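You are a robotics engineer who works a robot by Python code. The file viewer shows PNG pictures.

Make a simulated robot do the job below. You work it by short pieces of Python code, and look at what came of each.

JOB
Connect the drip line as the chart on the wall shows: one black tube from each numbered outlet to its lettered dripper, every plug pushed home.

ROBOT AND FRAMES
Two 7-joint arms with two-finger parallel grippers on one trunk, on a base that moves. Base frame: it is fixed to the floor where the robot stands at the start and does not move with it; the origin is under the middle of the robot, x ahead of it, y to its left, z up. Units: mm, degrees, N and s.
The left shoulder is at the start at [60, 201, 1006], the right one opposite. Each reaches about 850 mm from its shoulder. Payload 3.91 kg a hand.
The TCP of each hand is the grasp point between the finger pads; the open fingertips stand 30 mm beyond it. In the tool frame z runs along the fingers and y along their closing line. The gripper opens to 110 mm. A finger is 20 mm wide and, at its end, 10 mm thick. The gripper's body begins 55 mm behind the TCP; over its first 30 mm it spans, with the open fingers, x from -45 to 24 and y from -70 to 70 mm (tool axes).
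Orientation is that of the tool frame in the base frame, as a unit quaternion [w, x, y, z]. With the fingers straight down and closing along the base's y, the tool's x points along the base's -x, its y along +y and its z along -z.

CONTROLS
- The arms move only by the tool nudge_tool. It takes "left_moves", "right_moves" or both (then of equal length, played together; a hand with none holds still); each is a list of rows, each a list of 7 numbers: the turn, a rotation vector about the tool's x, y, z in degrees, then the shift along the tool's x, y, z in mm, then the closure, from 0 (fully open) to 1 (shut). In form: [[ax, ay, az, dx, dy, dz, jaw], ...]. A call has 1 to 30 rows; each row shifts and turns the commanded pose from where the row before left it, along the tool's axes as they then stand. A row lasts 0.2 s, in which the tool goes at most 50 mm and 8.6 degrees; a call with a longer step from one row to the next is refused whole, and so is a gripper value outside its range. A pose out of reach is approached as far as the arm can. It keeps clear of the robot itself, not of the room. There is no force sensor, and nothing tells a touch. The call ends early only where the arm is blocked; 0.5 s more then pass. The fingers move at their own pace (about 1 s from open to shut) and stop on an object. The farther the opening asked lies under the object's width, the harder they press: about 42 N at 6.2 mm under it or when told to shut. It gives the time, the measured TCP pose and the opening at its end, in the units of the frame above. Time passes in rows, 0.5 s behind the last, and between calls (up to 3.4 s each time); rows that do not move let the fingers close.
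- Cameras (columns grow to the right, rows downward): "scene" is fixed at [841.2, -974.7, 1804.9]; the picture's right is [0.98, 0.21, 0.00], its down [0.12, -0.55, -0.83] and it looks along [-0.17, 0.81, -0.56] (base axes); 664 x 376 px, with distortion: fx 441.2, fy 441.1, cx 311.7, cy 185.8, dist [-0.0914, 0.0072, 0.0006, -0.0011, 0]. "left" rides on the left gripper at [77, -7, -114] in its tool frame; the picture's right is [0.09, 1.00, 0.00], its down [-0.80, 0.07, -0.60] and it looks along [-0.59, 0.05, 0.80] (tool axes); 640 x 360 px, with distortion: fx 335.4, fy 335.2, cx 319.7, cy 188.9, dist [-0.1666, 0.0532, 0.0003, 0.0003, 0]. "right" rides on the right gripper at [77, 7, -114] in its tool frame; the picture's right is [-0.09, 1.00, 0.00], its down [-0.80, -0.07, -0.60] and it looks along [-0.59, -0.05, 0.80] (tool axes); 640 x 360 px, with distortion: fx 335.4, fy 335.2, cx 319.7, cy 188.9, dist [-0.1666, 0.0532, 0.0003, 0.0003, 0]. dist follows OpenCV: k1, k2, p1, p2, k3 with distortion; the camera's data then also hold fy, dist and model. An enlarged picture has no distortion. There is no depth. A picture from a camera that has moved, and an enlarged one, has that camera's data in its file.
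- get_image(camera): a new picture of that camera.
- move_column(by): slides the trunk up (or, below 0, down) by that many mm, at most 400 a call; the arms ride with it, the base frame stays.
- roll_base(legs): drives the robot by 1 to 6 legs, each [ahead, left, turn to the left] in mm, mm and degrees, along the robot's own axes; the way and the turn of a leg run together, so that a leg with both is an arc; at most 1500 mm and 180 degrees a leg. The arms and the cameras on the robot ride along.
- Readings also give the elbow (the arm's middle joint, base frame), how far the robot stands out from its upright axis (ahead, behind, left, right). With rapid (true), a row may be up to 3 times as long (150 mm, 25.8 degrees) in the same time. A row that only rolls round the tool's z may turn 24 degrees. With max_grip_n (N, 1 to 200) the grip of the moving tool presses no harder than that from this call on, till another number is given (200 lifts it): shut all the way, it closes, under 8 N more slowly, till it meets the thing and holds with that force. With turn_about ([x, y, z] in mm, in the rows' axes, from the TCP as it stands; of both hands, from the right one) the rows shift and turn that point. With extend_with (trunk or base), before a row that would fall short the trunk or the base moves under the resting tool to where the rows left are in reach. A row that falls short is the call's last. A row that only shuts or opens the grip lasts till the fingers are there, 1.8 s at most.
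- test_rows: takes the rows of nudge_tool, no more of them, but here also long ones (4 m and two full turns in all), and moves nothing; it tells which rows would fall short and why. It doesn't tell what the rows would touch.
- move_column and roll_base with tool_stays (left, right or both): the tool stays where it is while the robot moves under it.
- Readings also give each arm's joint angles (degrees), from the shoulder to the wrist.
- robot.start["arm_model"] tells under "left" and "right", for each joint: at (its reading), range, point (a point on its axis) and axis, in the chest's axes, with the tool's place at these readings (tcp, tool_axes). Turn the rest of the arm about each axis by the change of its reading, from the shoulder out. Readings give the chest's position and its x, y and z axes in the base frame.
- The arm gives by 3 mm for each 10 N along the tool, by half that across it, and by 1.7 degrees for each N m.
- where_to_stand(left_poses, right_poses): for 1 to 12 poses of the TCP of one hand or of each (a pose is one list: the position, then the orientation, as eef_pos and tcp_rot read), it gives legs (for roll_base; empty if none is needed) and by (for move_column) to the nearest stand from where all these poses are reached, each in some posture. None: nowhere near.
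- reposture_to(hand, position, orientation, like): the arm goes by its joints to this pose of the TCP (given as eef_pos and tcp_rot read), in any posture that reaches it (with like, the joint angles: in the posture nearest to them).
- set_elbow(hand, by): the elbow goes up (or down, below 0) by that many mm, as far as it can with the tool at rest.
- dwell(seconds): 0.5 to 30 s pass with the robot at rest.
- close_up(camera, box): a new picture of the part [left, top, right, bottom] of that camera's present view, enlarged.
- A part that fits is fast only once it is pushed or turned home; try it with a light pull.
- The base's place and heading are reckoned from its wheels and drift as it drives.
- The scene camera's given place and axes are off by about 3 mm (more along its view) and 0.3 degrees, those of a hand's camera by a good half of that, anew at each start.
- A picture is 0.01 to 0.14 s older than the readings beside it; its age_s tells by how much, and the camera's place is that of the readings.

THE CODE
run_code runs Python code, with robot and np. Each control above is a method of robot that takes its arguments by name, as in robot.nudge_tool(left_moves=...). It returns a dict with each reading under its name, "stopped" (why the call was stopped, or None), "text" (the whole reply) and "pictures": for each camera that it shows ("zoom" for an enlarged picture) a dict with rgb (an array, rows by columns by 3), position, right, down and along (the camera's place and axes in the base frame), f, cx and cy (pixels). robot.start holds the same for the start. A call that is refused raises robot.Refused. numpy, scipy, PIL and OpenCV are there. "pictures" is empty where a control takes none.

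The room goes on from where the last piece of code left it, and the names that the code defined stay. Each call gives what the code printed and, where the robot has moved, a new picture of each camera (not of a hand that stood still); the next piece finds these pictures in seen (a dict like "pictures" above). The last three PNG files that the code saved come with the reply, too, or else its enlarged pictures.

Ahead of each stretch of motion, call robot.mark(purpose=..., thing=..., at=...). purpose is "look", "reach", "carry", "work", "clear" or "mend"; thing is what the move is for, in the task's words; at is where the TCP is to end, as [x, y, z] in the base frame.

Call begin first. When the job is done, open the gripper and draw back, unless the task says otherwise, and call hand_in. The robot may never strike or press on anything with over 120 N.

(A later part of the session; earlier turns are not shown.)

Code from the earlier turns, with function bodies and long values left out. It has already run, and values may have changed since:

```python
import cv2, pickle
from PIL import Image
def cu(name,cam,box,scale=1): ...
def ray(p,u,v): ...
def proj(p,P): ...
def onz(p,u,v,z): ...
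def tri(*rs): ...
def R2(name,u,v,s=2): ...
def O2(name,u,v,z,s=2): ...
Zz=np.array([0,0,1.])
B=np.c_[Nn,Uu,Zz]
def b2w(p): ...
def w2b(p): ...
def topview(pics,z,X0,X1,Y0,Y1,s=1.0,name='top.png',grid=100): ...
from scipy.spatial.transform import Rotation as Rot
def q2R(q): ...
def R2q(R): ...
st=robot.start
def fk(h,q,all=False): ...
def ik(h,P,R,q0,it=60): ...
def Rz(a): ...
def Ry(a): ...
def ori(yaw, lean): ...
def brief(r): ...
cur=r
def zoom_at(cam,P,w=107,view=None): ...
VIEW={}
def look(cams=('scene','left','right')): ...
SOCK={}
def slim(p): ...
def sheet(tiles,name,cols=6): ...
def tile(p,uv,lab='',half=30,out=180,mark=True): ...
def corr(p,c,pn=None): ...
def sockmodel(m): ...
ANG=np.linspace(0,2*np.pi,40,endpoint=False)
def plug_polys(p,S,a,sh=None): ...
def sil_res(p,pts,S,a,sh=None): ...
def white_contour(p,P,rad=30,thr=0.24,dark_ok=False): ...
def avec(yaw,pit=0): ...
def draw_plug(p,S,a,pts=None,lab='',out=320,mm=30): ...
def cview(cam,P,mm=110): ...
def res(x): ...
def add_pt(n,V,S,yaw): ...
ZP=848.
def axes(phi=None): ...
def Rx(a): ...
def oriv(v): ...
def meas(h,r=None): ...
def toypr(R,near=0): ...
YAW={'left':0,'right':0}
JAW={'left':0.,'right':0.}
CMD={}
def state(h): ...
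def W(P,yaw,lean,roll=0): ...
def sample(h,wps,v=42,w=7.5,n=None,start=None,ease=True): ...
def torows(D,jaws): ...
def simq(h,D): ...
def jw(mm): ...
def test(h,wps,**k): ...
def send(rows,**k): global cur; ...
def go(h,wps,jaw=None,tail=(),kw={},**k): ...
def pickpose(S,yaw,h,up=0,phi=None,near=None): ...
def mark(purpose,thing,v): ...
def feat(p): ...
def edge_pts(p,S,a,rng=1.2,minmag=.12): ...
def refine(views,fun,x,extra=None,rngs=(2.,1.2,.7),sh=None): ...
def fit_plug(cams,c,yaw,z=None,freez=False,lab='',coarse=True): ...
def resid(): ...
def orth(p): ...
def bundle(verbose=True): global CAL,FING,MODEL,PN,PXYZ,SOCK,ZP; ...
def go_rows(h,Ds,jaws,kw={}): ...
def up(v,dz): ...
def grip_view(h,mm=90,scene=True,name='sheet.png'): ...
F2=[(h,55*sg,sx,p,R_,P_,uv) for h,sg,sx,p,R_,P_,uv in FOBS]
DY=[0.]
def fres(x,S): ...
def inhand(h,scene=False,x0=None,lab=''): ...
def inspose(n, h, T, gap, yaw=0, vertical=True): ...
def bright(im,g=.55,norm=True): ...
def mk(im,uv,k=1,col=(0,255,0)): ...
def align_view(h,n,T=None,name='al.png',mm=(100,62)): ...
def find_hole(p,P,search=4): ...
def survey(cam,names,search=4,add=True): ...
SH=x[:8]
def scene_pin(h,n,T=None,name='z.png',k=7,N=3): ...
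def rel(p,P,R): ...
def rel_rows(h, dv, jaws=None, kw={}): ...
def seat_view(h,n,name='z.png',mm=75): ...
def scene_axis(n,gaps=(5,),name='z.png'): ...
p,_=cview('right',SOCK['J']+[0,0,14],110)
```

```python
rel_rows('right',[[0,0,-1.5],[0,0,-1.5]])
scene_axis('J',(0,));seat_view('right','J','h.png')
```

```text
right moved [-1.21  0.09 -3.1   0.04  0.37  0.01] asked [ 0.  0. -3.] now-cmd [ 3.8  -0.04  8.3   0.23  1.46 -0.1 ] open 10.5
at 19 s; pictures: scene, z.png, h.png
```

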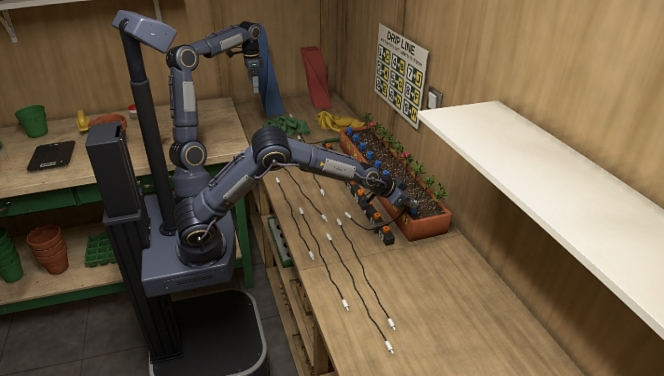

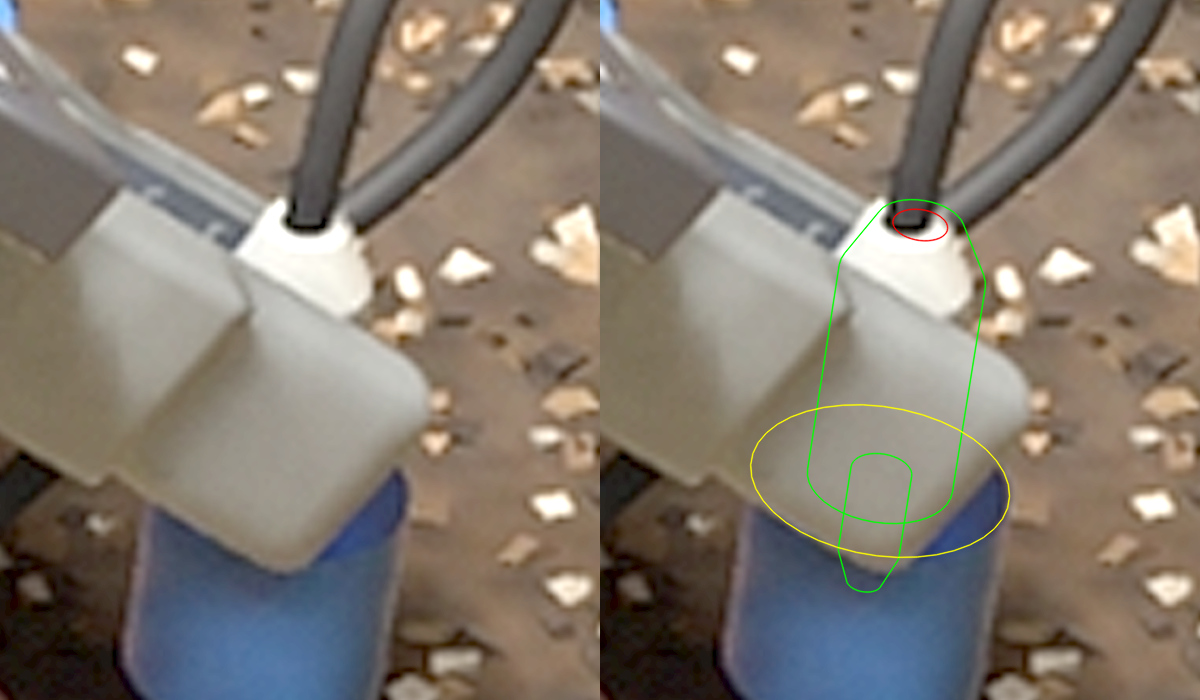

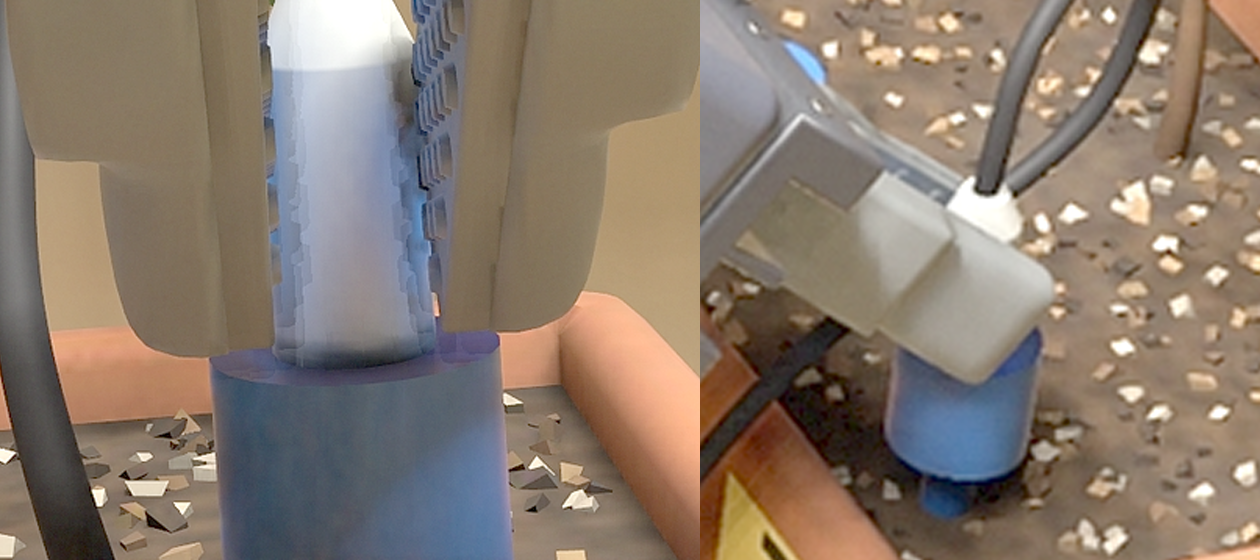

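```python
rel_rows('right',[[2,0,5],[1.6,0,4.5],[0.2,0,1.5]])
scene_axis('J',(0,));seat_view('right','J','h.png')
```

```text
right moved [ 0.37  0.48  2.1   0.03 -1.82 -0.06] asked [ 3.8  0.  11. ] now-cmd [ 0.37  0.44 -0.6   0.26 -0.35 -0.17] open 10.5
at 20 s; pictures: scene, z.png, h.png
```

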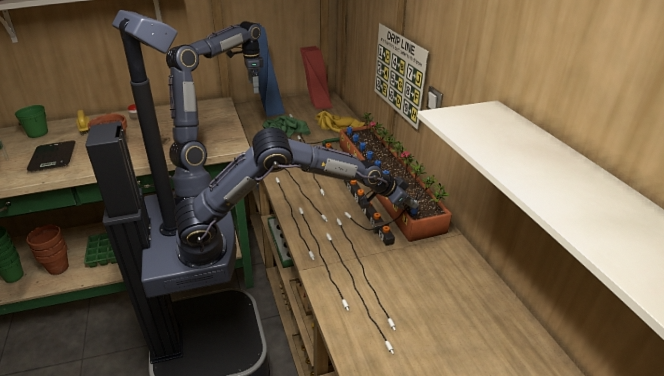

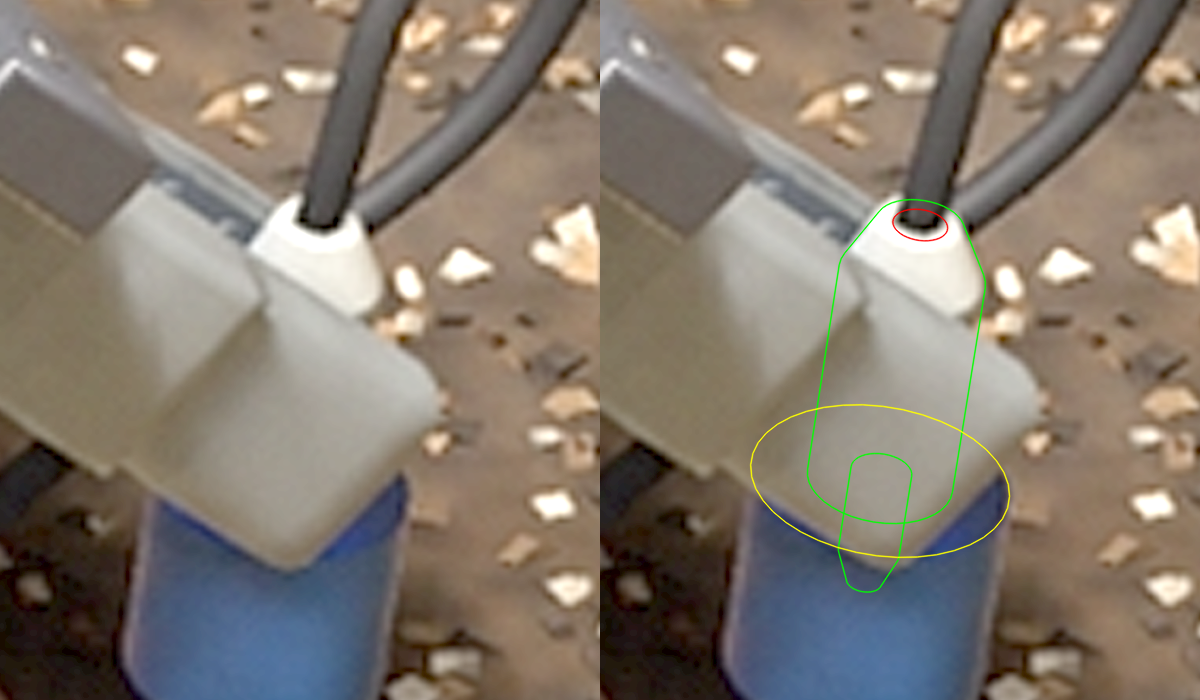

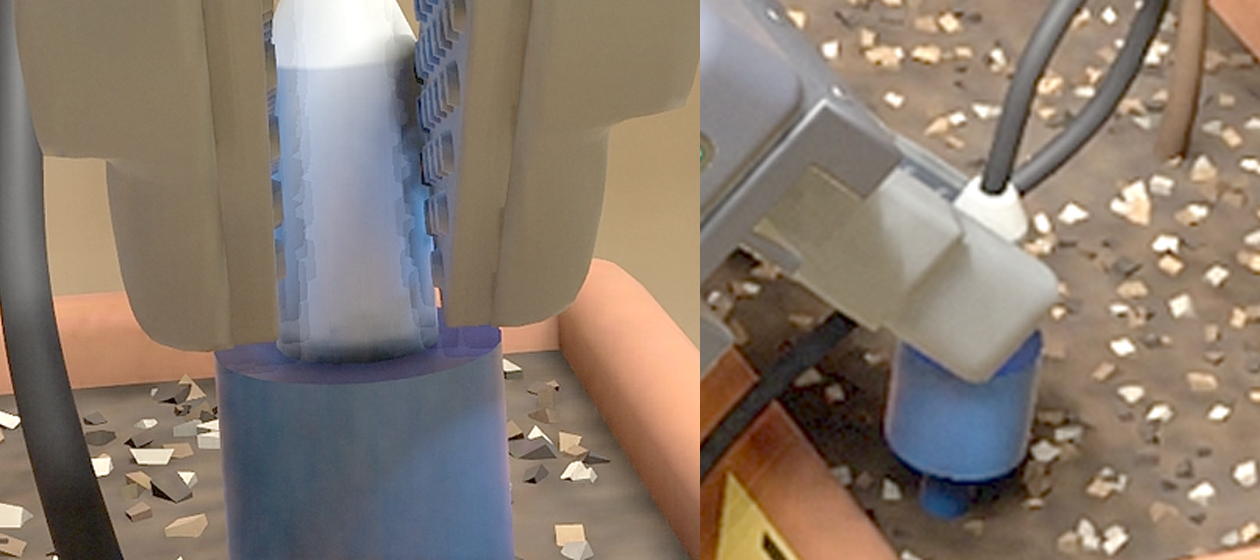

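```python
def scene_px(u,v,z=None): return w2b(onz(corr(VIEW['scene'],CAL['scene']),u,v,ZP if z is None else z))
c=scene_px(350,215);print(c)
S,y,t,V=fit_plug(['scene'],c[:2],100,lab='T9L');sheet(t,'sheet.png',1)
def boxpts(x,y,z,st=6):
    g=[np.linspace(a,b,max(2,int((b-a)/st)+1)) for a,b in (x,y,z)];P=np.array(np.meshgrid(*g)).reshape(3,-1).T
    return P[np.any([np.isclose(P[:,i],v) for i,l in enumerate((x,y,z)) for v in l],0)]
def cylpts(r,z0,z1): return np.array([[r*np.cos(t),r*np.sin(t),z] for t in ANG for z in np.linspace(z0,z1,8)])
def handpts(h,op):
    o=op/2;cy=7 if h=='right' else -7
    return {'fing':np.r_[boxpts((-10,10),(o,o+10),(5,30),4),boxpts((-10,10),(-o-10,-o),(5,30),4),boxpts((-10,10),(o,o+17),(-55,5),5),boxpts((-10,10),(-o-17,-o),(-55,5),5)],
      'rail':boxpts((-24,24),(-68,68),(-100,-55)),'motor':boxpts((-45,-24),(-25,25),(-105,-60)),'wrist':np.r_[cylpts(42,-100,-170),cylpts(50,-170,-250)],
      'cam':np.r_[boxpts((65,105),(cy-18,cy+18),(-145,-105)),boxpts((35,70),(-6,6),(-135,-120))]}
PLUGGED={'J'}
def sd_box(P,lo,hi):
    q=np.maximum(np.array(lo)-P,P-np.array(hi));return np.linalg.norm(np.maximum(q,0),axis=1)+np.minimum(q.max(1),0)
def sd_cyl(P,c,r,z0,z1):
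    q=np.c_[np.linalg.norm(P[:,:2]-c[:2],axis=1)-r,np.maximum(z0-P[:,2],P[:,2]-z1)];return np.linalg.norm(np.maximum(q,0),axis=1)+np.minimum(q.max(1),0)
def obst(P,skip=()):
    Pm=(P-MODEL[:3])@Rz(MODEL[5]);T=ZP-6-MODEL[2];o={}
    o['bench']=sd_box(P,(505,-1500,700),(1200,1200,ZP-6));o['manifold']=sd_box(Pm,(-15,-335,T),(15,330,-13))
    o['clamp']=np.minimum(sd_box(Pm,(-27,253,T),(27,266,-5)),sd_box(Pm,(-27,-266,T),(27,-253,-5)))
    o['planter']=sd_box(Pm,(62,-345,T),(215,345,38));o['plants']=sd_box(Pm,(150,-340,38),(230,340,150));o['shelf']=sd_box(P,(825,-1500,1305),(1100,-335,1340))
    for n in SOCK:
        c=w2b(SOCK[n]);o['s'+n]=sd_cyl(P,c,11,c[2]-22,c[2])
        if n in PLUGGED and n not in skip: o['p'+n]=sd_cyl(P,c,6,c[2],c[2]+28);o['t'+n]=sd_cyl(P,c,2.5,c[2]+28,c[2]+60)
    return o
def clear(h,D,op,skip=(),lim=14):
    hp=handpts(h,op);out={}
    for i,d in enumerate(np.atleast_2d(D)):
        for k,p in hp.items():
            for n,v in obst(d[:3]+p@oriv(d[3:]).T,skip).items():
                m=v.min()
                if m<lim and m<out.get((k,n),(1e9,))[0]: out[(k,n)]=(round(float(m),1),i)
    print('clear',out)
g=pickpose(S,y,'right',near=-80);print(g);clear('right',g,34)
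```

```text
[ 746.71 -115.66  847.51]
T9L ['scene'] shoulder [ 736.8  -104.07  847.51] yaw 103.2 med 0.06
[ 743.27 -131.62  870.41  -76.79  -40.      0.  ]
clear {('fing', 'bench'): (-0.5, 0), ('rail', 's8'): (13.0, 0)}
at 20 s; pictures: sheet.png
```

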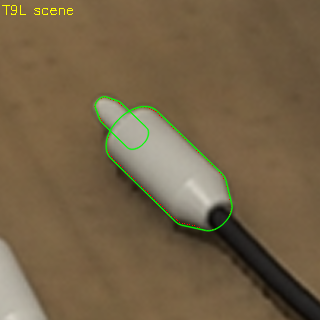

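```python
def skew(v): return np.array([[0,-v[2],v[1]],[v[2],0,-v[0]],[-v[1],v[0],0]])
RN=np.diag([.7**2]*3+[np.radians(.13)**2]*3)
KF={}
P_,R_=meas('left');KF['left']=[P_,R_,RN.copy()]
KF['right']=[CMD['right'][:3]+[1.0,.4,1.0],oriv(CMD['right'][3:]+[.12,.17,0]),RN*.7]
MS={'left':[],'right':[]}
def mount_sample(h,p,P,R): MS[h].append((R.T@(p['position']-P),R.T@orth(p)))
for h in MS:
    mount_sample(h,st['pictures'][h],np.array(st[h+'_eef_pos']),q2R(st[h+'_tcp_rot']));mount_sample(h,VIEW[h],np.array(cur[h+'_eef_pos']),q2R(cur[h+'_tcp_rot']))
for i in (0,4,-1): mount_sample(F2[i][0],F2[i][3],F2[i][5],F2[i][4])
def mount(h): return np.mean([m[0] for m in MS[h]],0),Rot.from_matrix([m[1] for m in MS[h]]).mean().as_matrix()
def state(h): return np.r_[KF[h][0],toypr(KF[h][1],YAW[h])]
def kf_update(h):
    P,R,C=KF[h];Pm,Rm=meas(h);e=np.r_[Pm-P,Rot.from_matrix(Rm@R.T).as_rotvec()]
    if np.abs(e[:3]).max()>6: print('big offset',h,e[:3]);KF[h]=[Pm,Rm,RN.copy()];return
    K=C@np.linalg.inv(C+RN);d=K@e;KF[h]=[P+d[:3],Rot.from_rotvec(d[3:]).as_matrix()@R,(np.eye(6)-K)@C]
def send(rows,free=True,**k):
    global cur
    n=len(next(iter(rows.values())))
    for i in range(0,n,30):
        cur=robot.nudge_tool(**{h+'_moves':r[i:i+30] for h,r in rows.items()},**k)
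        if cur['stopped']: print('STOPPED',cur['stopped']);break
    for h,r in rows.items():
        JAW[h]=r[-1][6];P,R,C=KF[h];P0=P.copy()
        for w in r: P=P+R@np.array(w[3:6]);R=R@Rot.from_rotvec(np.radians(w[:3])).as_matrix()
        F=np.eye(6);F[:3,3:]=-skew(P-P0);m=min(1,np.linalg.norm(P-P0)/200+.1)
        KF[h]=[P,R,F@C@F.T+m*np.diag([.25**2]*3+[np.radians(.04)**2]*3)]
        YAW[h]=toypr(R,CMD[h][3] if h in CMD else YAW[h])[0]
    for h in KF:
        if (free or h not in rows) and h not in LOADED: kf_update(h)
    look()
    for h in MS: mount_sample(h,VIEW[h],np.array(cur[h+'_eef_pos']),q2R(cur[h+'_tcp_rot']))
LOADED=set()
def report(h):
    P,R=meas(h);s=state(h);print(h,'t',cur['clock'],'est',s,'read-est',np.r_[P,toypr(R,s[3])]-s,'open',cur[h+'_opening'],'q',np.round(cur[h+'_joint angles']))
def plan(h,wps,jaw=None,pre=(),tail=(),**k):
    D=sample(h,wps,**k);j=JAW[h] if jaw is None else jaw
    rows=[[0,0,0,0,0,0,float(t)] for t in pre]+torows(D,[j]*len(D) if np.isscalar(j) else j(len(D)-1))+[[0,0,0,0,0,0,float(t)] for t in tail]
    return D,rows
def check(h,D,rows,op,skip=()):
    Q=simq(h,D);clear(h,D[1:],op,skip);tr=robot.test_rows(**{h+'_moves':rows[:30]})['text']
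    print(len(rows),'rows;',tr,'| q min',Q.min(0)[:7].round(),'max',Q.max(0)[:7].round(),'step',np.abs(np.diff(Q,axis=0)).max().round() if len(Q)>1 else 0)
    return 'every row' in tr
def run(h,D,rows,free=True,**kw):
    CMD[h]=D[-1].copy();send({h:rows},free,**kw);report(h)
def back(v,d,upz=0): return v+np.r_[-d*oriv(v[3:])[:,2]+[0,0,upz],0,0,0]
h='right';s0=state(h);hv=up(g,45)
wps=[back(s0,45,8),W([790,-205,1010],-35,8),hv]
D,rows=plan(h,wps,jaw=lambda n:[jw(26)]*3+[jw(34)]*(n-3),pre=[jw(26)])
if check(h,D,rows,30,skip='J'):
    mark('reach','other plug of the black tube for outlet 7',g)
    run(h,D,rows)
    cu('z','scene',[340,150,460,290],2)
```

```text
clear {}
20 rows; every row is in reach | q min [-18.  32. -17.  48. -32.  15.  17.] max [ 1. 51. -5. 83. 23. 90. 67.] step 9.0
right t 24.8 est [ 744.69 -131.37  915.25  -76.98  -39.94   -0.12] read-est [ 1.36 -0.15 -0.25 -0.17  0.04 -0.21] open 33.6 q [ 0. 51. -5. 63. 23. 77. 67.]
z {'position': array([ 841.2, -974.7, 1804.9]), 'right': array([0.98, 0.21, 0.  ]), 'down': array([ 0.12, -0.55, -0.83]), 'along': array([-0.17,  0.81, -0.56]), 'f': 1168.8, 'cx': 94.6, 'cy': 96.0, 'age_s': 0.027} (377, 664, 3)
at 25 s; pictures: scene, right, z.png
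```

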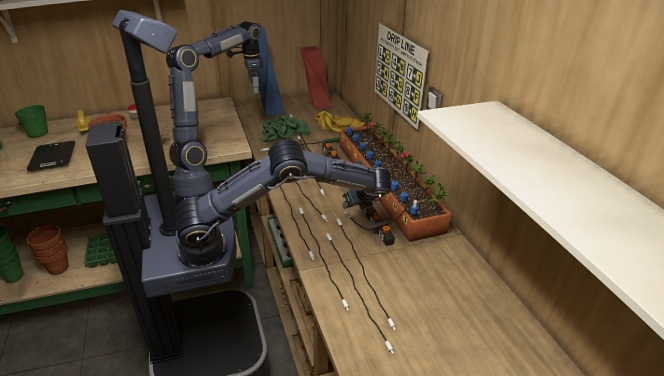

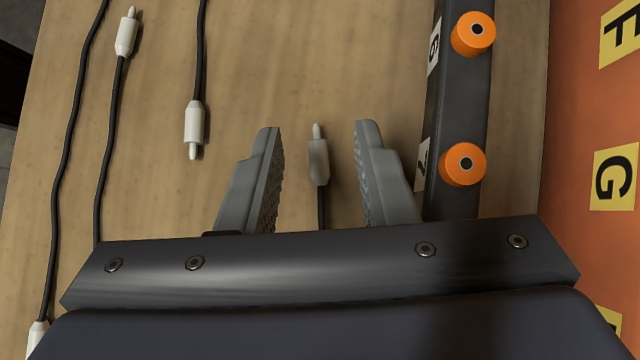

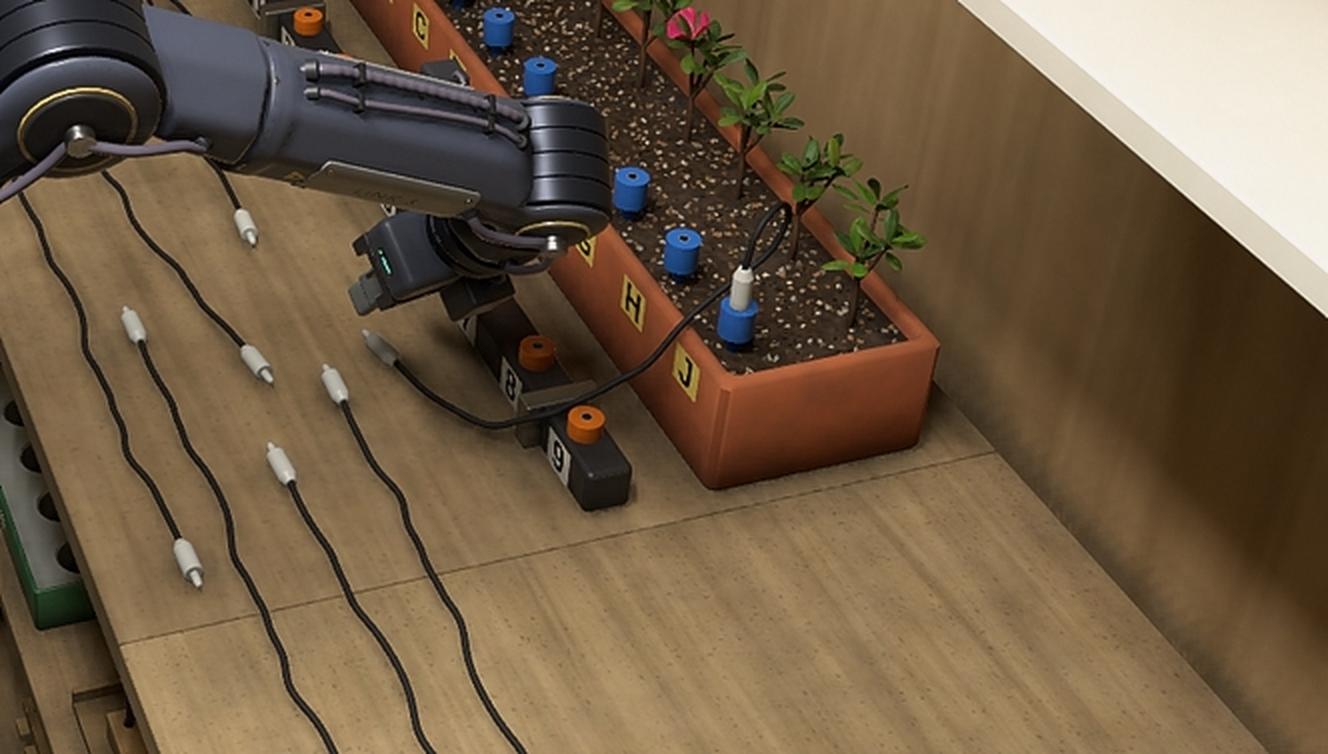

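```python
def cview(cam,P,mm=110):
    v=VIEW[cam];d=np.linalg.norm(P-v['position']);H,W_=v['rgb'].shape[:2]
    p=dict(zoom_at(cam,P,min(W_-2,max(W_/6,v['f']/d*mm))))
    if cam!='scene' and cam not in LOADED:
        mt,mR=mount(cam);Pw_=b2w(KF[cam][0]);Rw_=B@KF[cam][1];Rc=Rw_@mR
        p.update(position=Pw_+Rw_@mt,right=Rc[:,0],down=Rc[:,1],along=Rc[:,2])
    return corr(p,CAL[cam],PN.get((cam,cur['clock']))),p
def meas(h,r=None):
    r=r or cur;return w2b(r[h+'_eef_pos']),B.T@q2R(r[h+'_tcp_rot'])
def est(h):
    # tool pose that goes with the corrected camera pose
    P,R=KF[h][:2];pn=PN.get((h,cur['clock']))
    if pn is None: return P,R
    dR=B.T@Rot.from_rotvec(np.radians(pn[3:])).as_matrix()@B;c=P+R@mount(h)[0]
    return c+w2b(pn[:3])+dR@(P-c),dR@R
F2RAW=list(F2)
def refresh_F2():
    global F2
    F2=[]
    for h,y,sx,p,R_,P_,uv in F2RAW:
        if h!='scene':
            mt,mR=mount(h);R_=orth(p)@mR.T;P_=p['position']-R_@mt
        F2.append((h,y,sx,p,R_,P_,uv))
for h in MS: print(h,mount(h)[0],np.std([m[0] for m in MS[h]],0),len(MS[h]))
refresh_F2()
tl=survey('right',['5','6','7'])
for n,c,yaw in [('T4R',(657,-106),-81),('T6L',(589,-44),90.8)]:
    S,y,t,V=fit_plug(['right'],c,yaw,lab=n,coarse=False);tl+=[cv2.resize(k,(180,180)) for k in t];add_pt(n,V,S,y)
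bundle();print(PN,DY)
S,y,t,V=fit_plug(['right','scene'],(739,-114),103,lab='T9L',coarse=False,freez=True);tl+=[cv2.resize(k,(180,180)) for k in t]
sheet(tl,'sheet.png')
```

```text
left [  77.2    -6.94 -114.42] [0.23 0.18 0.35] 4
right [  77.41    7.06 -115.06] [1.03 0.82 1.17] 5
right 6 off mm [-2.34 -1.33] 1.86
right 7 off mm [-1.97 -1.28] 1.34
T4R ['right'] shoulder [ 656.   -115.25  847.51] yaw -80.6 med 0.09
T6L ['right'] shoulder [586.89 -33.31 847.51] yaw 91.2 med 0.06
rms 0.49 model [814.23  37.43 885.43   0.04   0.01   0.74  74.    95.2    0.51  63.67] sd [0.43 0.44 0.58 0.04 0.08 0.05 0.07 0.23 0.39 0.3 ]
{'scene': array([ 5.88,  1.21,  1.45, -0.03, -0.51, -0.05]), 'left': array([-0.17, -0.36, -2.15,  0.14,  0.12, -0.12]), 'right': array([ 0.62, -0.33,  1.19,  0.05, -0.01,  0.  ])}
sd [0.39 0.51 0.53 0.14 0.11 0.09 0.27 0.4  0.4  0.1  0.08 0.06]
finger,ZP [  9.67  29.52 847.7 ] [0.09 0.47 0.59]
{('left', 2.2): array([-0.05,  0.01, -0.06,  0.01,  0.03, -0.  ]), ('right', 2.2): array([-0.21, -0.14, -0.2 , -0.05,  0.04,  0.03]), ('right', 6.4): array([-0.36, -0.01, -0.17,  0.02,  0.04, -0.04]), ('right', 7.7): array([-0.31, -0.14,  0.07, -0.02,  0.04,  0.  ]), ('right', 12.9): array([-0.01, -0.15, -0.05,  0.  ,  0.01, -0.01]), ('right', 24.8): array([ 0.43,  0.33,  0.29,  0.02, -0.03, -0.02])} [np.float64(1.1035348145007062)]
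T9L ['right', 'scene'] shoulder [ 736.02 -103.87  847.67] yaw 103.9 med 0.06
at 25 s; pictures: sheet.png
```

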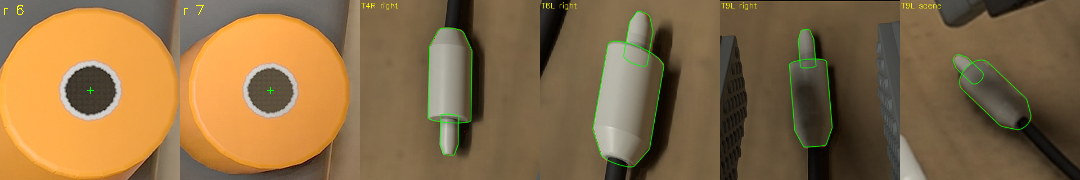

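```python
SA,SHH=28.6,-23.0
def off(h): return np.r_[KF[h][0]-est(h)[0],0,0,0]
def descend_grip(h,S,y,op=None):
    g=pickpose(S,y,h,near=YAW[h])+off(h);s0=state(h);H=s0[2]-g[2];op=JAW[h] if op is None else jw(op)
    zs=[z for z in (H*.68,H*.3,4,0)];fr=[.6,1,1,1]
    D=[s0]+[np.r_[s0[:2]+(g[:2]-s0[:2])*f,g[2]+z,s0[3:]+(g[3:]-s0[3:])*f] for z,f in zip(zs,fr)]
    D=np.array(D);rows=torows(D,[op]*4)+[[0,0,0,0,0,0,1.]]
    run(h,D,rows)
def inhand(h,scene=False,x0=None,lab='',hs=.4):
    P,R=est(h);a,u=axes();y=np.array([0,1.,0])
    C=b2w(P+R@((SA-9)*a+SHH*u));views=[cview(h,C,90)[0]]+([cview('scene',C,60)[0]] if scene else [])
    def tool(x):
        d=a+np.tan(np.radians(x[3]))*u+np.tan(np.radians(x[4]))*y
        return x[0]*a+x[1]*u+x[2]*y,d/np.linalg.norm(d)
    def fun(x):
        s,d=tool(x);return b2w(P+R@s),b2w(R@d)
    x=np.array([SA,SHH,0,0,0]) if x0 is None else x0
    x,E,med=refine(views,fun,x,extra=lambda x:[hs*(x[1]-SHH),.15*x[3]],rngs=(2.5,1.2,.6))
    print(h,'in hand a,h,y,pitch,yaw',x,'med',med.round(2))
    return x,tool(x),[draw_plug(p,*fun(x),e,lab,400,26) for p,e in zip(views,E)]
descend_grip('right',S,y)
xh,TH,t=inhand('right');sheet(t,'sheet.png',1)
```

```text
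right t 26.7 est [ 741.93 -132.6   870.25  -76.14  -39.91   -0.11] read-est [-0.44 -1.45 -0.25 -0.08  0.13 -0.22] open 10.8 q [ 2. 55. -5. 65. 23. 73. 63.]
right in hand a,h,y,pitch,yaw [ 31.24 -23.05  -0.03   0.38  -0.48] med 0.04
at 27 s; pictures: scene, right, sheet.png
```

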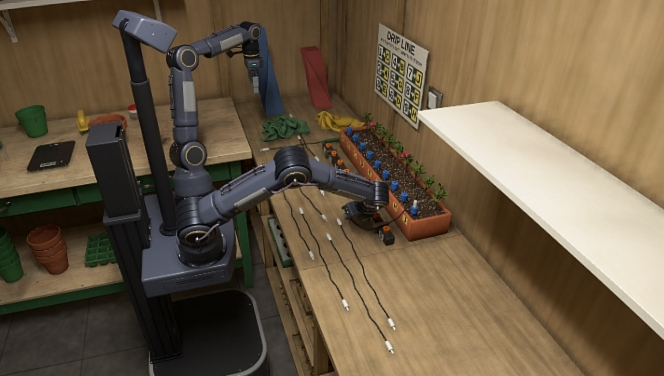

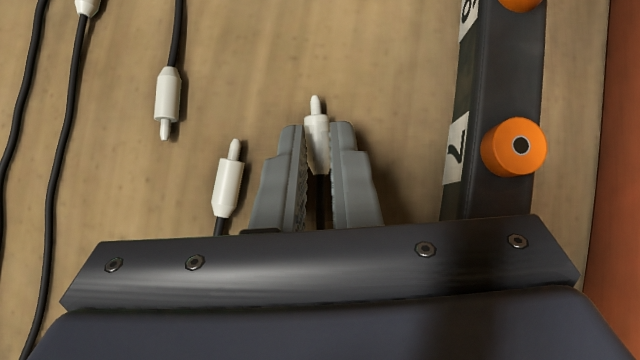

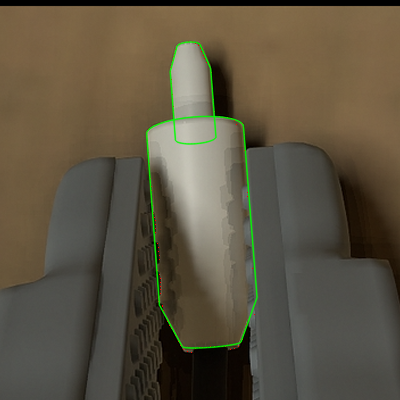

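```python
tl=survey('right',['7'],add=False)
S_,y_,t,V=fit_plug(['right'],(657,-106),-81,lab='T4R',coarse=False);print(w2b(PXYZ['T4R']))
P,R=est('right');print('plug now',P+R@TH[0],'was',S)
h='right';PLUGGED={'J'}
TN=(TH[0],axes()[0])
hv=inspose('7',h,TN,20);s0=state(h);print(hv)
wps=[W(s0[:3]+[0,0,45],-72,-34),W([765,-120,965],-35,8),W(hv[:3]+[-3,0,18],-5,45),hv]
D,rows=plan(h,wps);check(h,D,rows,11)
```

```text
right 7 off mm [ 0.65 -1.63] 1.39
T4R ['right'] shoulder [ 656.97 -114.29  847.7 ] yaw -81.0 med 0.05
[ 656.26 -115.85  847.62]
plug now [ 734.38 -102.33  847.15] was [ 736.02 -103.87  847.67]
[ 793.08 -110.53  936.55    0.     50.      0.  ]
clear {}
18 rows; every row is in reach | q min [-48.  42. -49.  57. -52.  -3.  52.] max [ 0. 53. -6. 99. 21. 82. 71.] step 12.0
at 27 s; pictures: scene, 224_zoom.png, 225_zoom.png
```

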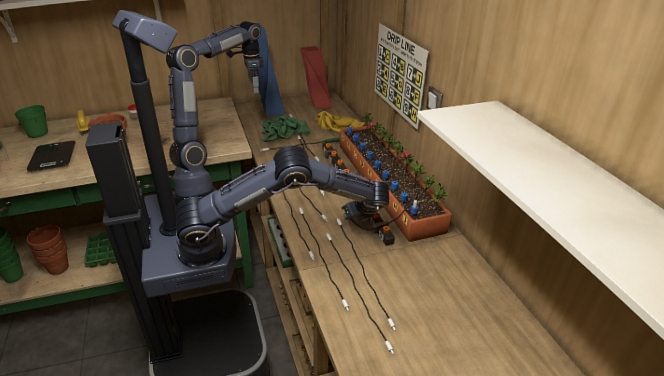

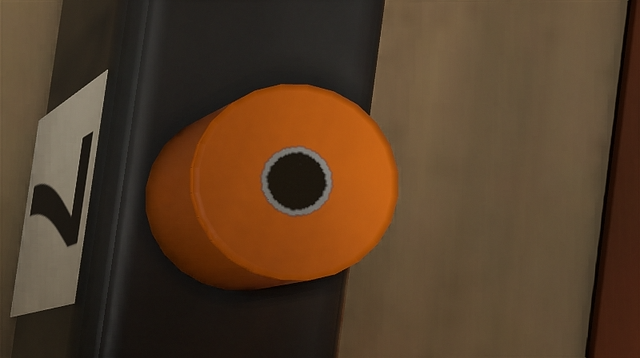

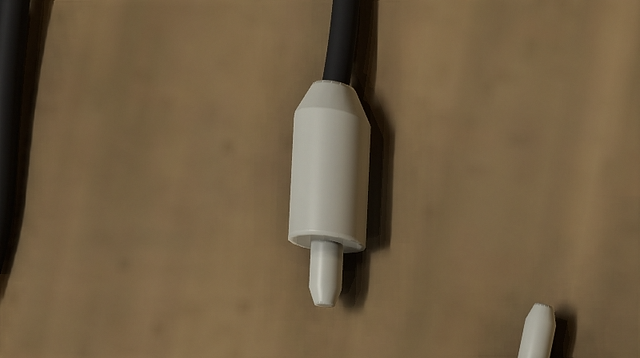

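```python
hv=inspose('7',h,TN,19,yaw=-20)
wps=[W(s0[:3]+[0,0,45],-74,-34),W([765,-115,962],-48,8),W(hv[:3]+[-3,0,16],-23,45),hv]
D,rows=plan(h,wps)
def socket_view(h,n,T=None,name='al.png',mm=62):
    # model of plug and socket over the hand and scene pictures, both upright
    P,R=est(h);s,d=T or TN;S=b2w(P+R@s);ax=b2w(R@d);ims=[];C=(SOCK[n]+S-22*ax)/2
    for cam in (h,'scene'):
        p=cview(cam,C,mm*1.9)[0];c=proj(p,C);sc=p['f']/np.linalg.norm(C-p['position']);k=700/(mm*sc)*(1 if cam=='scene' else -1)
        M=np.array([[k,0,250-k*c[0]],[0,k,350-k*c[1]]]);im=bright(cv2.warpAffine(p['rgb'],M,(500,700),flags=cv2.INTER_CUBIC),.55)
        tr=lambda q:((q*k+M[:,2])*16).astype(np.int32)
        for poly,_ in plug_polys(p,S,ax): cv2.polylines(im,[tr(poly)],True,(0,255,0),1,cv2.LINE_AA,4)
        cv2.polylines(im,[tr(proj(p,S-SH[6]*ax+2.3*np.c_[np.cos(ANG),np.sin(ANG),0*ANG]))],True,(255,0,0),1,cv2.LINE_AA,4)
        for r_ in(3.1,11): cv2.polylines(im,[tr(proj(p,SOCK[n]+r_*np.c_[np.cos(ANG),np.sin(ANG),0*ANG]))],True,(255,255,0),1,cv2.LINE_AA,4)
        ims.append(im)
    sheet(ims,name,2);print('shoulder-socket',w2b(S-SOCK[n]),'tip',w2b(S+11*ax-SOCK[n]),'11.3 px/mm')
if check(h,D,rows,11):
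    mark('carry','plug of the black tube to outlet 7',up(hv,-19))
    run(h,D,rows)
    tl=survey(h,['5','6','7','8','9','F','G','H']);sheet(tl,'sheet.png');bundle(False);print(PN[(h,cur['clock'])],MODEL)
    socket_view(h,'7')
```

```text
clear {}
16 rows; every row is in reach | q min [-52.  48. -47.  59. -53.  18.  65.] max [ 0. 56. -6. 92. 21. 79. 90.] step 9.0
right t 30.4 est [ 794.78 -102.64  935.92  -20.03   50.08    0.04] read-est [ 0.75  0.01  0.88 -0.06  0.23  0.07] open 10.8 q [-52.  56. -46.  92. -55.  18.  92.]
right 6 off mm [-0.26 -2.36] 0.42
right 7 off mm [-0.75 -2.  ] 0.99
right 8 off mm [-1.16 -2.01] 0.9
right 9 off mm [-1.67 -2.16] 1.52
[ 0.32  0.41  0.77  0.02 -0.09  0.05] [814.1   37.47 884.66   0.02   0.01   0.75  74.    95.19   0.42  63.73]
shoulder-socket [ 1.03  0.28 21.12] tip [ 1.07  0.28 10.12] 11.3 px/mm
at 30 s; pictures: scene, right, sheet.png, al.png
```

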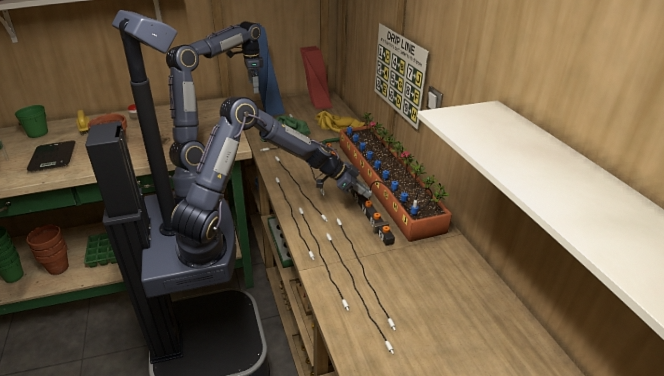

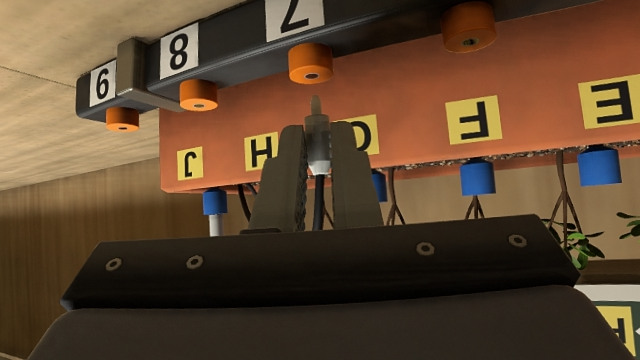

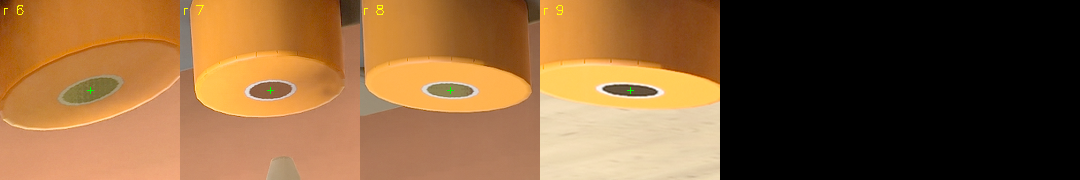

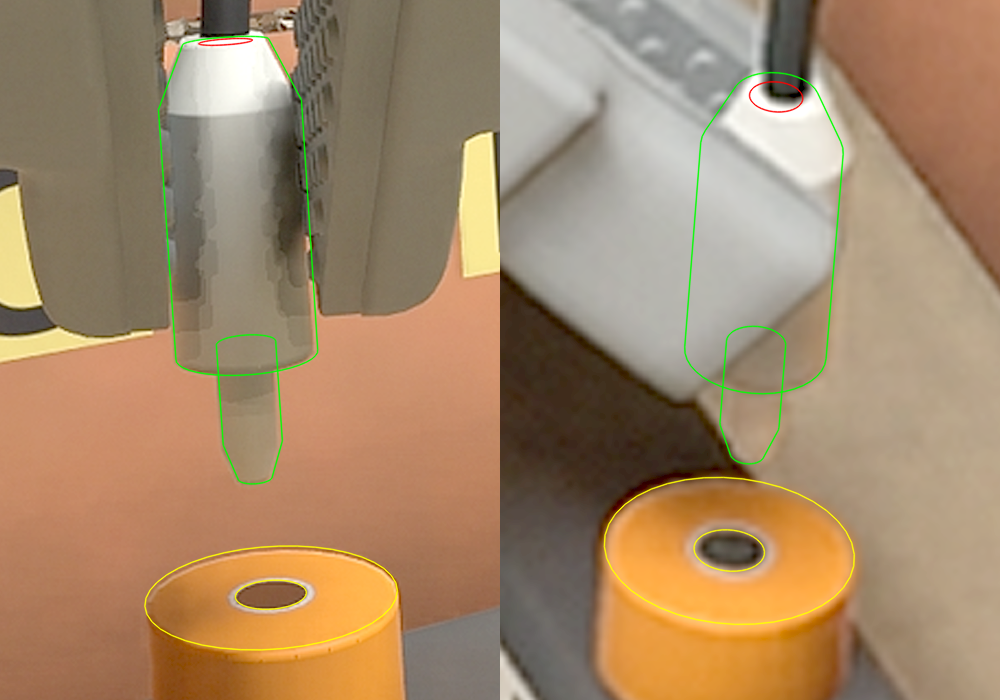

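```python
def rel_rows(h,dv,jaws=None,free=False,**kw):
    R=KF[h][1];jaws=jaws or [JAW[h]]*len(dv)
    rows=[[0,0,0]+[float(x) for x in R.T@np.array(d,float)]+[float(j)] for d,j in zip(dv,jaws)]
    if not free: LOADED.add(h)
    send({h:rows},free,**kw);report(h)
def seated(h,n,gap=0,name='al.png',mm=52):
    ims=[];S=SOCK[n]+[0,0,gap];C=SOCK[n]+[0,0,13]
    for cam in (h,'scene'):
        p=cview(cam,C,mm*1.9)[0];c=proj(p,C);sc=p['f']/np.linalg.norm(C-p['position']);k=520/(mm*sc)*(1 if cam=='scene' else -1)
        M=np.array([[k,0,200-k*c[0]],[0,k,260-k*c[1]]]);im=bright(cv2.warpAffine(p['rgb'],M,(400,520),flags=cv2.INTER_CUBIC),.55)
        tr=lambda q:((q*k+M[:,2])*16).astype(np.int32)
        if cam=='scene':
            cv2.polylines(im,[tr(plug_polys(p,S,-Zz)[1][0])],True,(0,255,0),1,cv2.LINE_AA,4)
            cv2.polylines(im,[tr(proj(p,S+[0,0,SH[6]]+2.3*np.c_[np.cos(ANG),np.sin(ANG),0*ANG]))],True,(255,0,0),1,cv2.LINE_AA,4)
        ims.append(im)
    sheet(ims,name,2)
mark('work','plug into outlet 7',up(hv,-19))
rel_rows(h,[[-1.5,-.1,-6],[0,0,-5],[0,0,-4]])
seated(h,'7',6.1)
```

```text
right t 31.3 est [ 793.28 -102.74  920.92  -20.03   50.08    0.04] read-est [-1.36  0.59  2.58 -0.21  0.38  0.  ] open 10.8 q [-53.  58. -49.  94. -55.  16.  95.]
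at 32 s; pictures: scene, right, al.png
```

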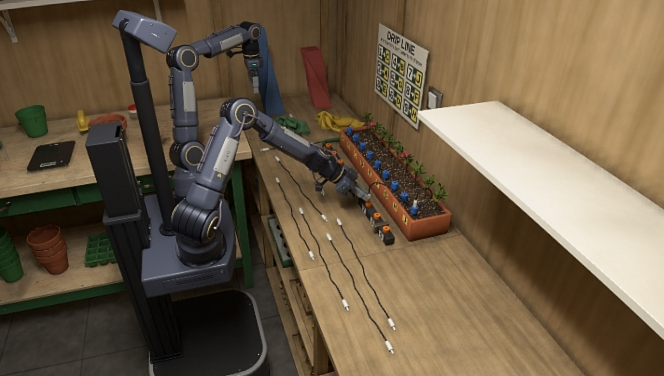

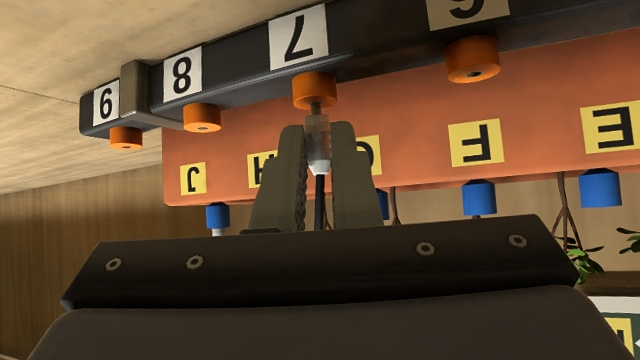

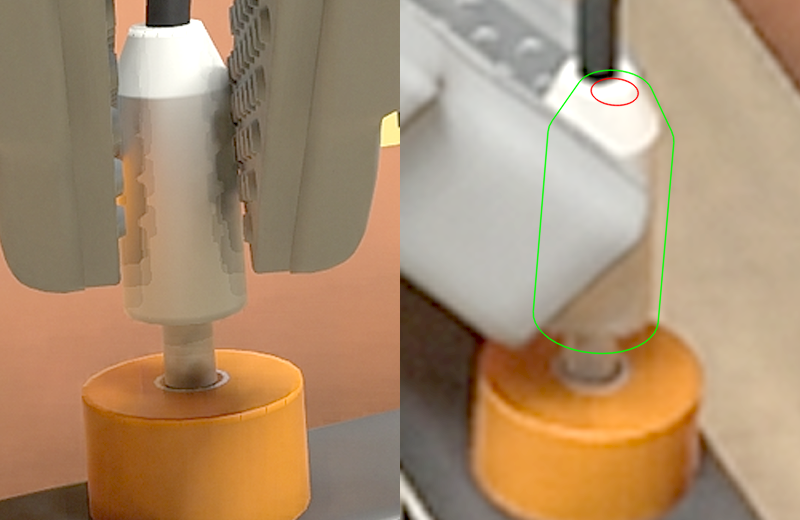

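```python
def hd(h): y=np.radians(state(h)[3]);return np.array([np.cos(y),np.sin(y),0]),np.array([-np.sin(y),np.cos(y),0])
F_,L_=hd(h)
rel_rows(h,[1.4*F_+[0,0,-2],.5*F_+[0,0,-4]])
seated(h,'7',3)
```

```text
right t 32.3 est [ 795.07 -103.39  914.92  -20.03   50.08    0.04] read-est [-0.84  1.92  4.38 -0.26  0.37 -0.1 ] open 10.8 q [-53.  59. -49.  93. -55.  15.  96.]
at 32 s; pictures: scene, right, al.png
```

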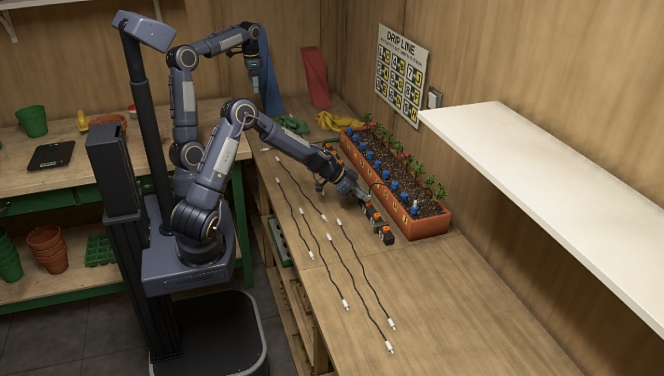

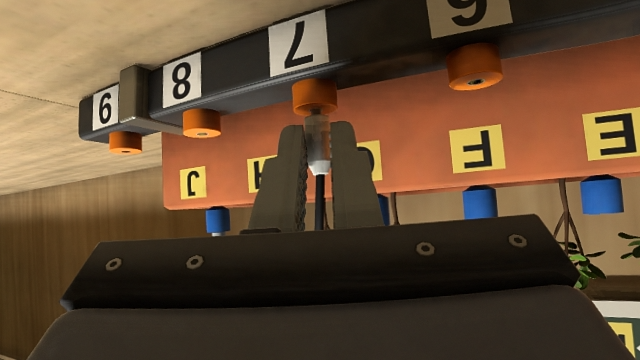

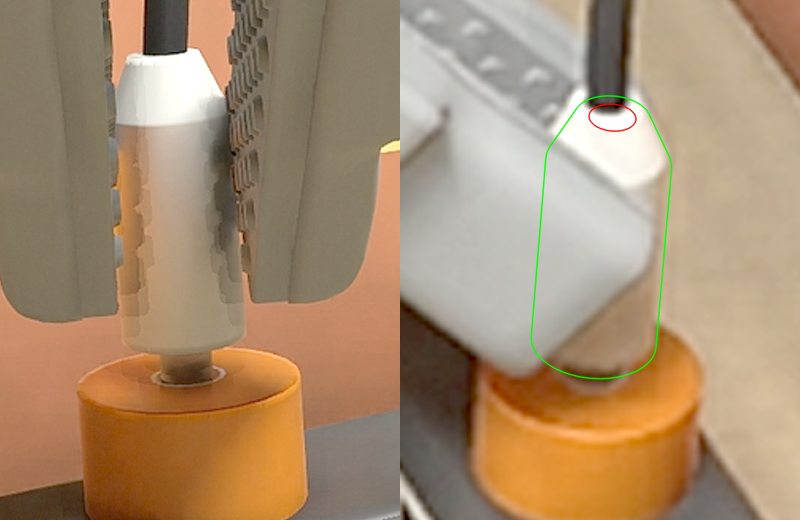

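```python
rel_rows(h,[.5*F_+[0,0,-4],.3*F_+[0,0,-3.5],[0,0,-2]])
seated(h,'7',0)
```

```text
right t 33.0 est [ 795.82 -103.67  905.42  -20.03   50.08    0.04] read-est [-1.68  0.77  8.38 -0.11  1.01  0.16] open 10.8 q [-53.  61. -51.  94. -55.  13.  98.]
at 33 s; pictures: scene, right, al.png
```

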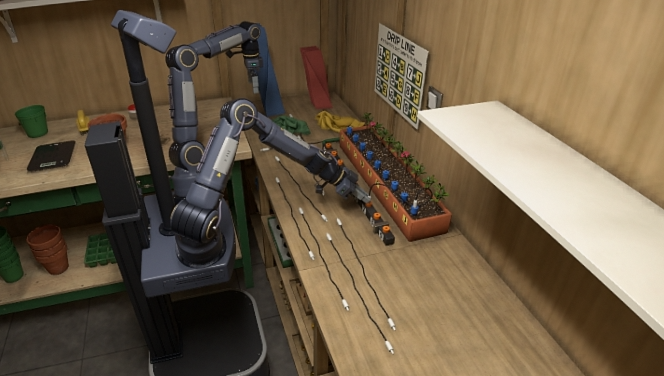

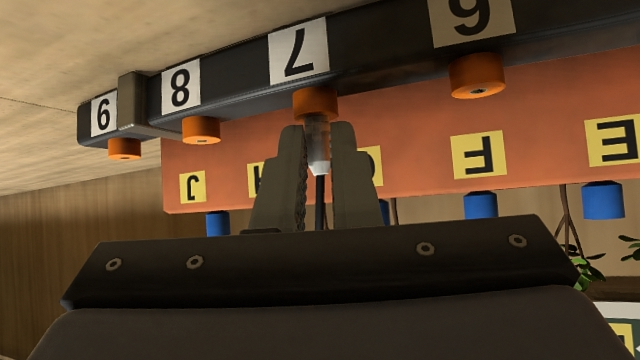

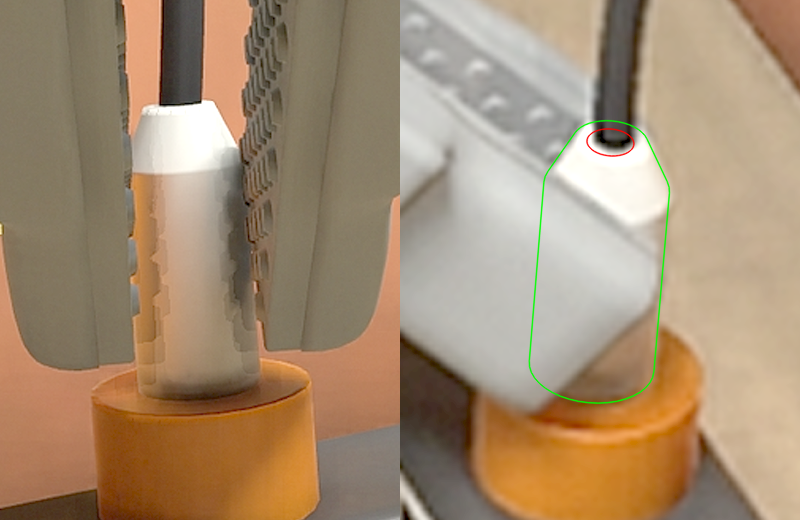

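```python
rel_rows(h,[-1.5*F_+[0,0,5],-1.2*F_+[0,0,4],-.3*F_+[0,0,1.8]])
seated(h,'7',0);PLUGGED.add('7')
cu('z','scene',[340,150,460,290],2)
```

```text
right t 33.8 est [ 793.   -102.64  916.22  -20.03   50.08    0.04] read-est [ 1.53 -0.36 -2.02 -0.16  0.22 -0.14] open 10.8 q [-53.  60. -49.  94. -55.  14.  96.]
z {'position': array([ 841.2, -974.7, 1804.9]), 'right': array([0.98, 0.21, 0.  ]), 'down': array([ 0.12, -0.55, -0.83]), 'along': array([-0.17,  0.81, -0.56]), 'f': 1168.8, 'cx': 94.6, 'cy': 96.0, 'age_s': 0.019} (377, 664, 3)
at 34 s; pictures: scene, al.png, z.png
```

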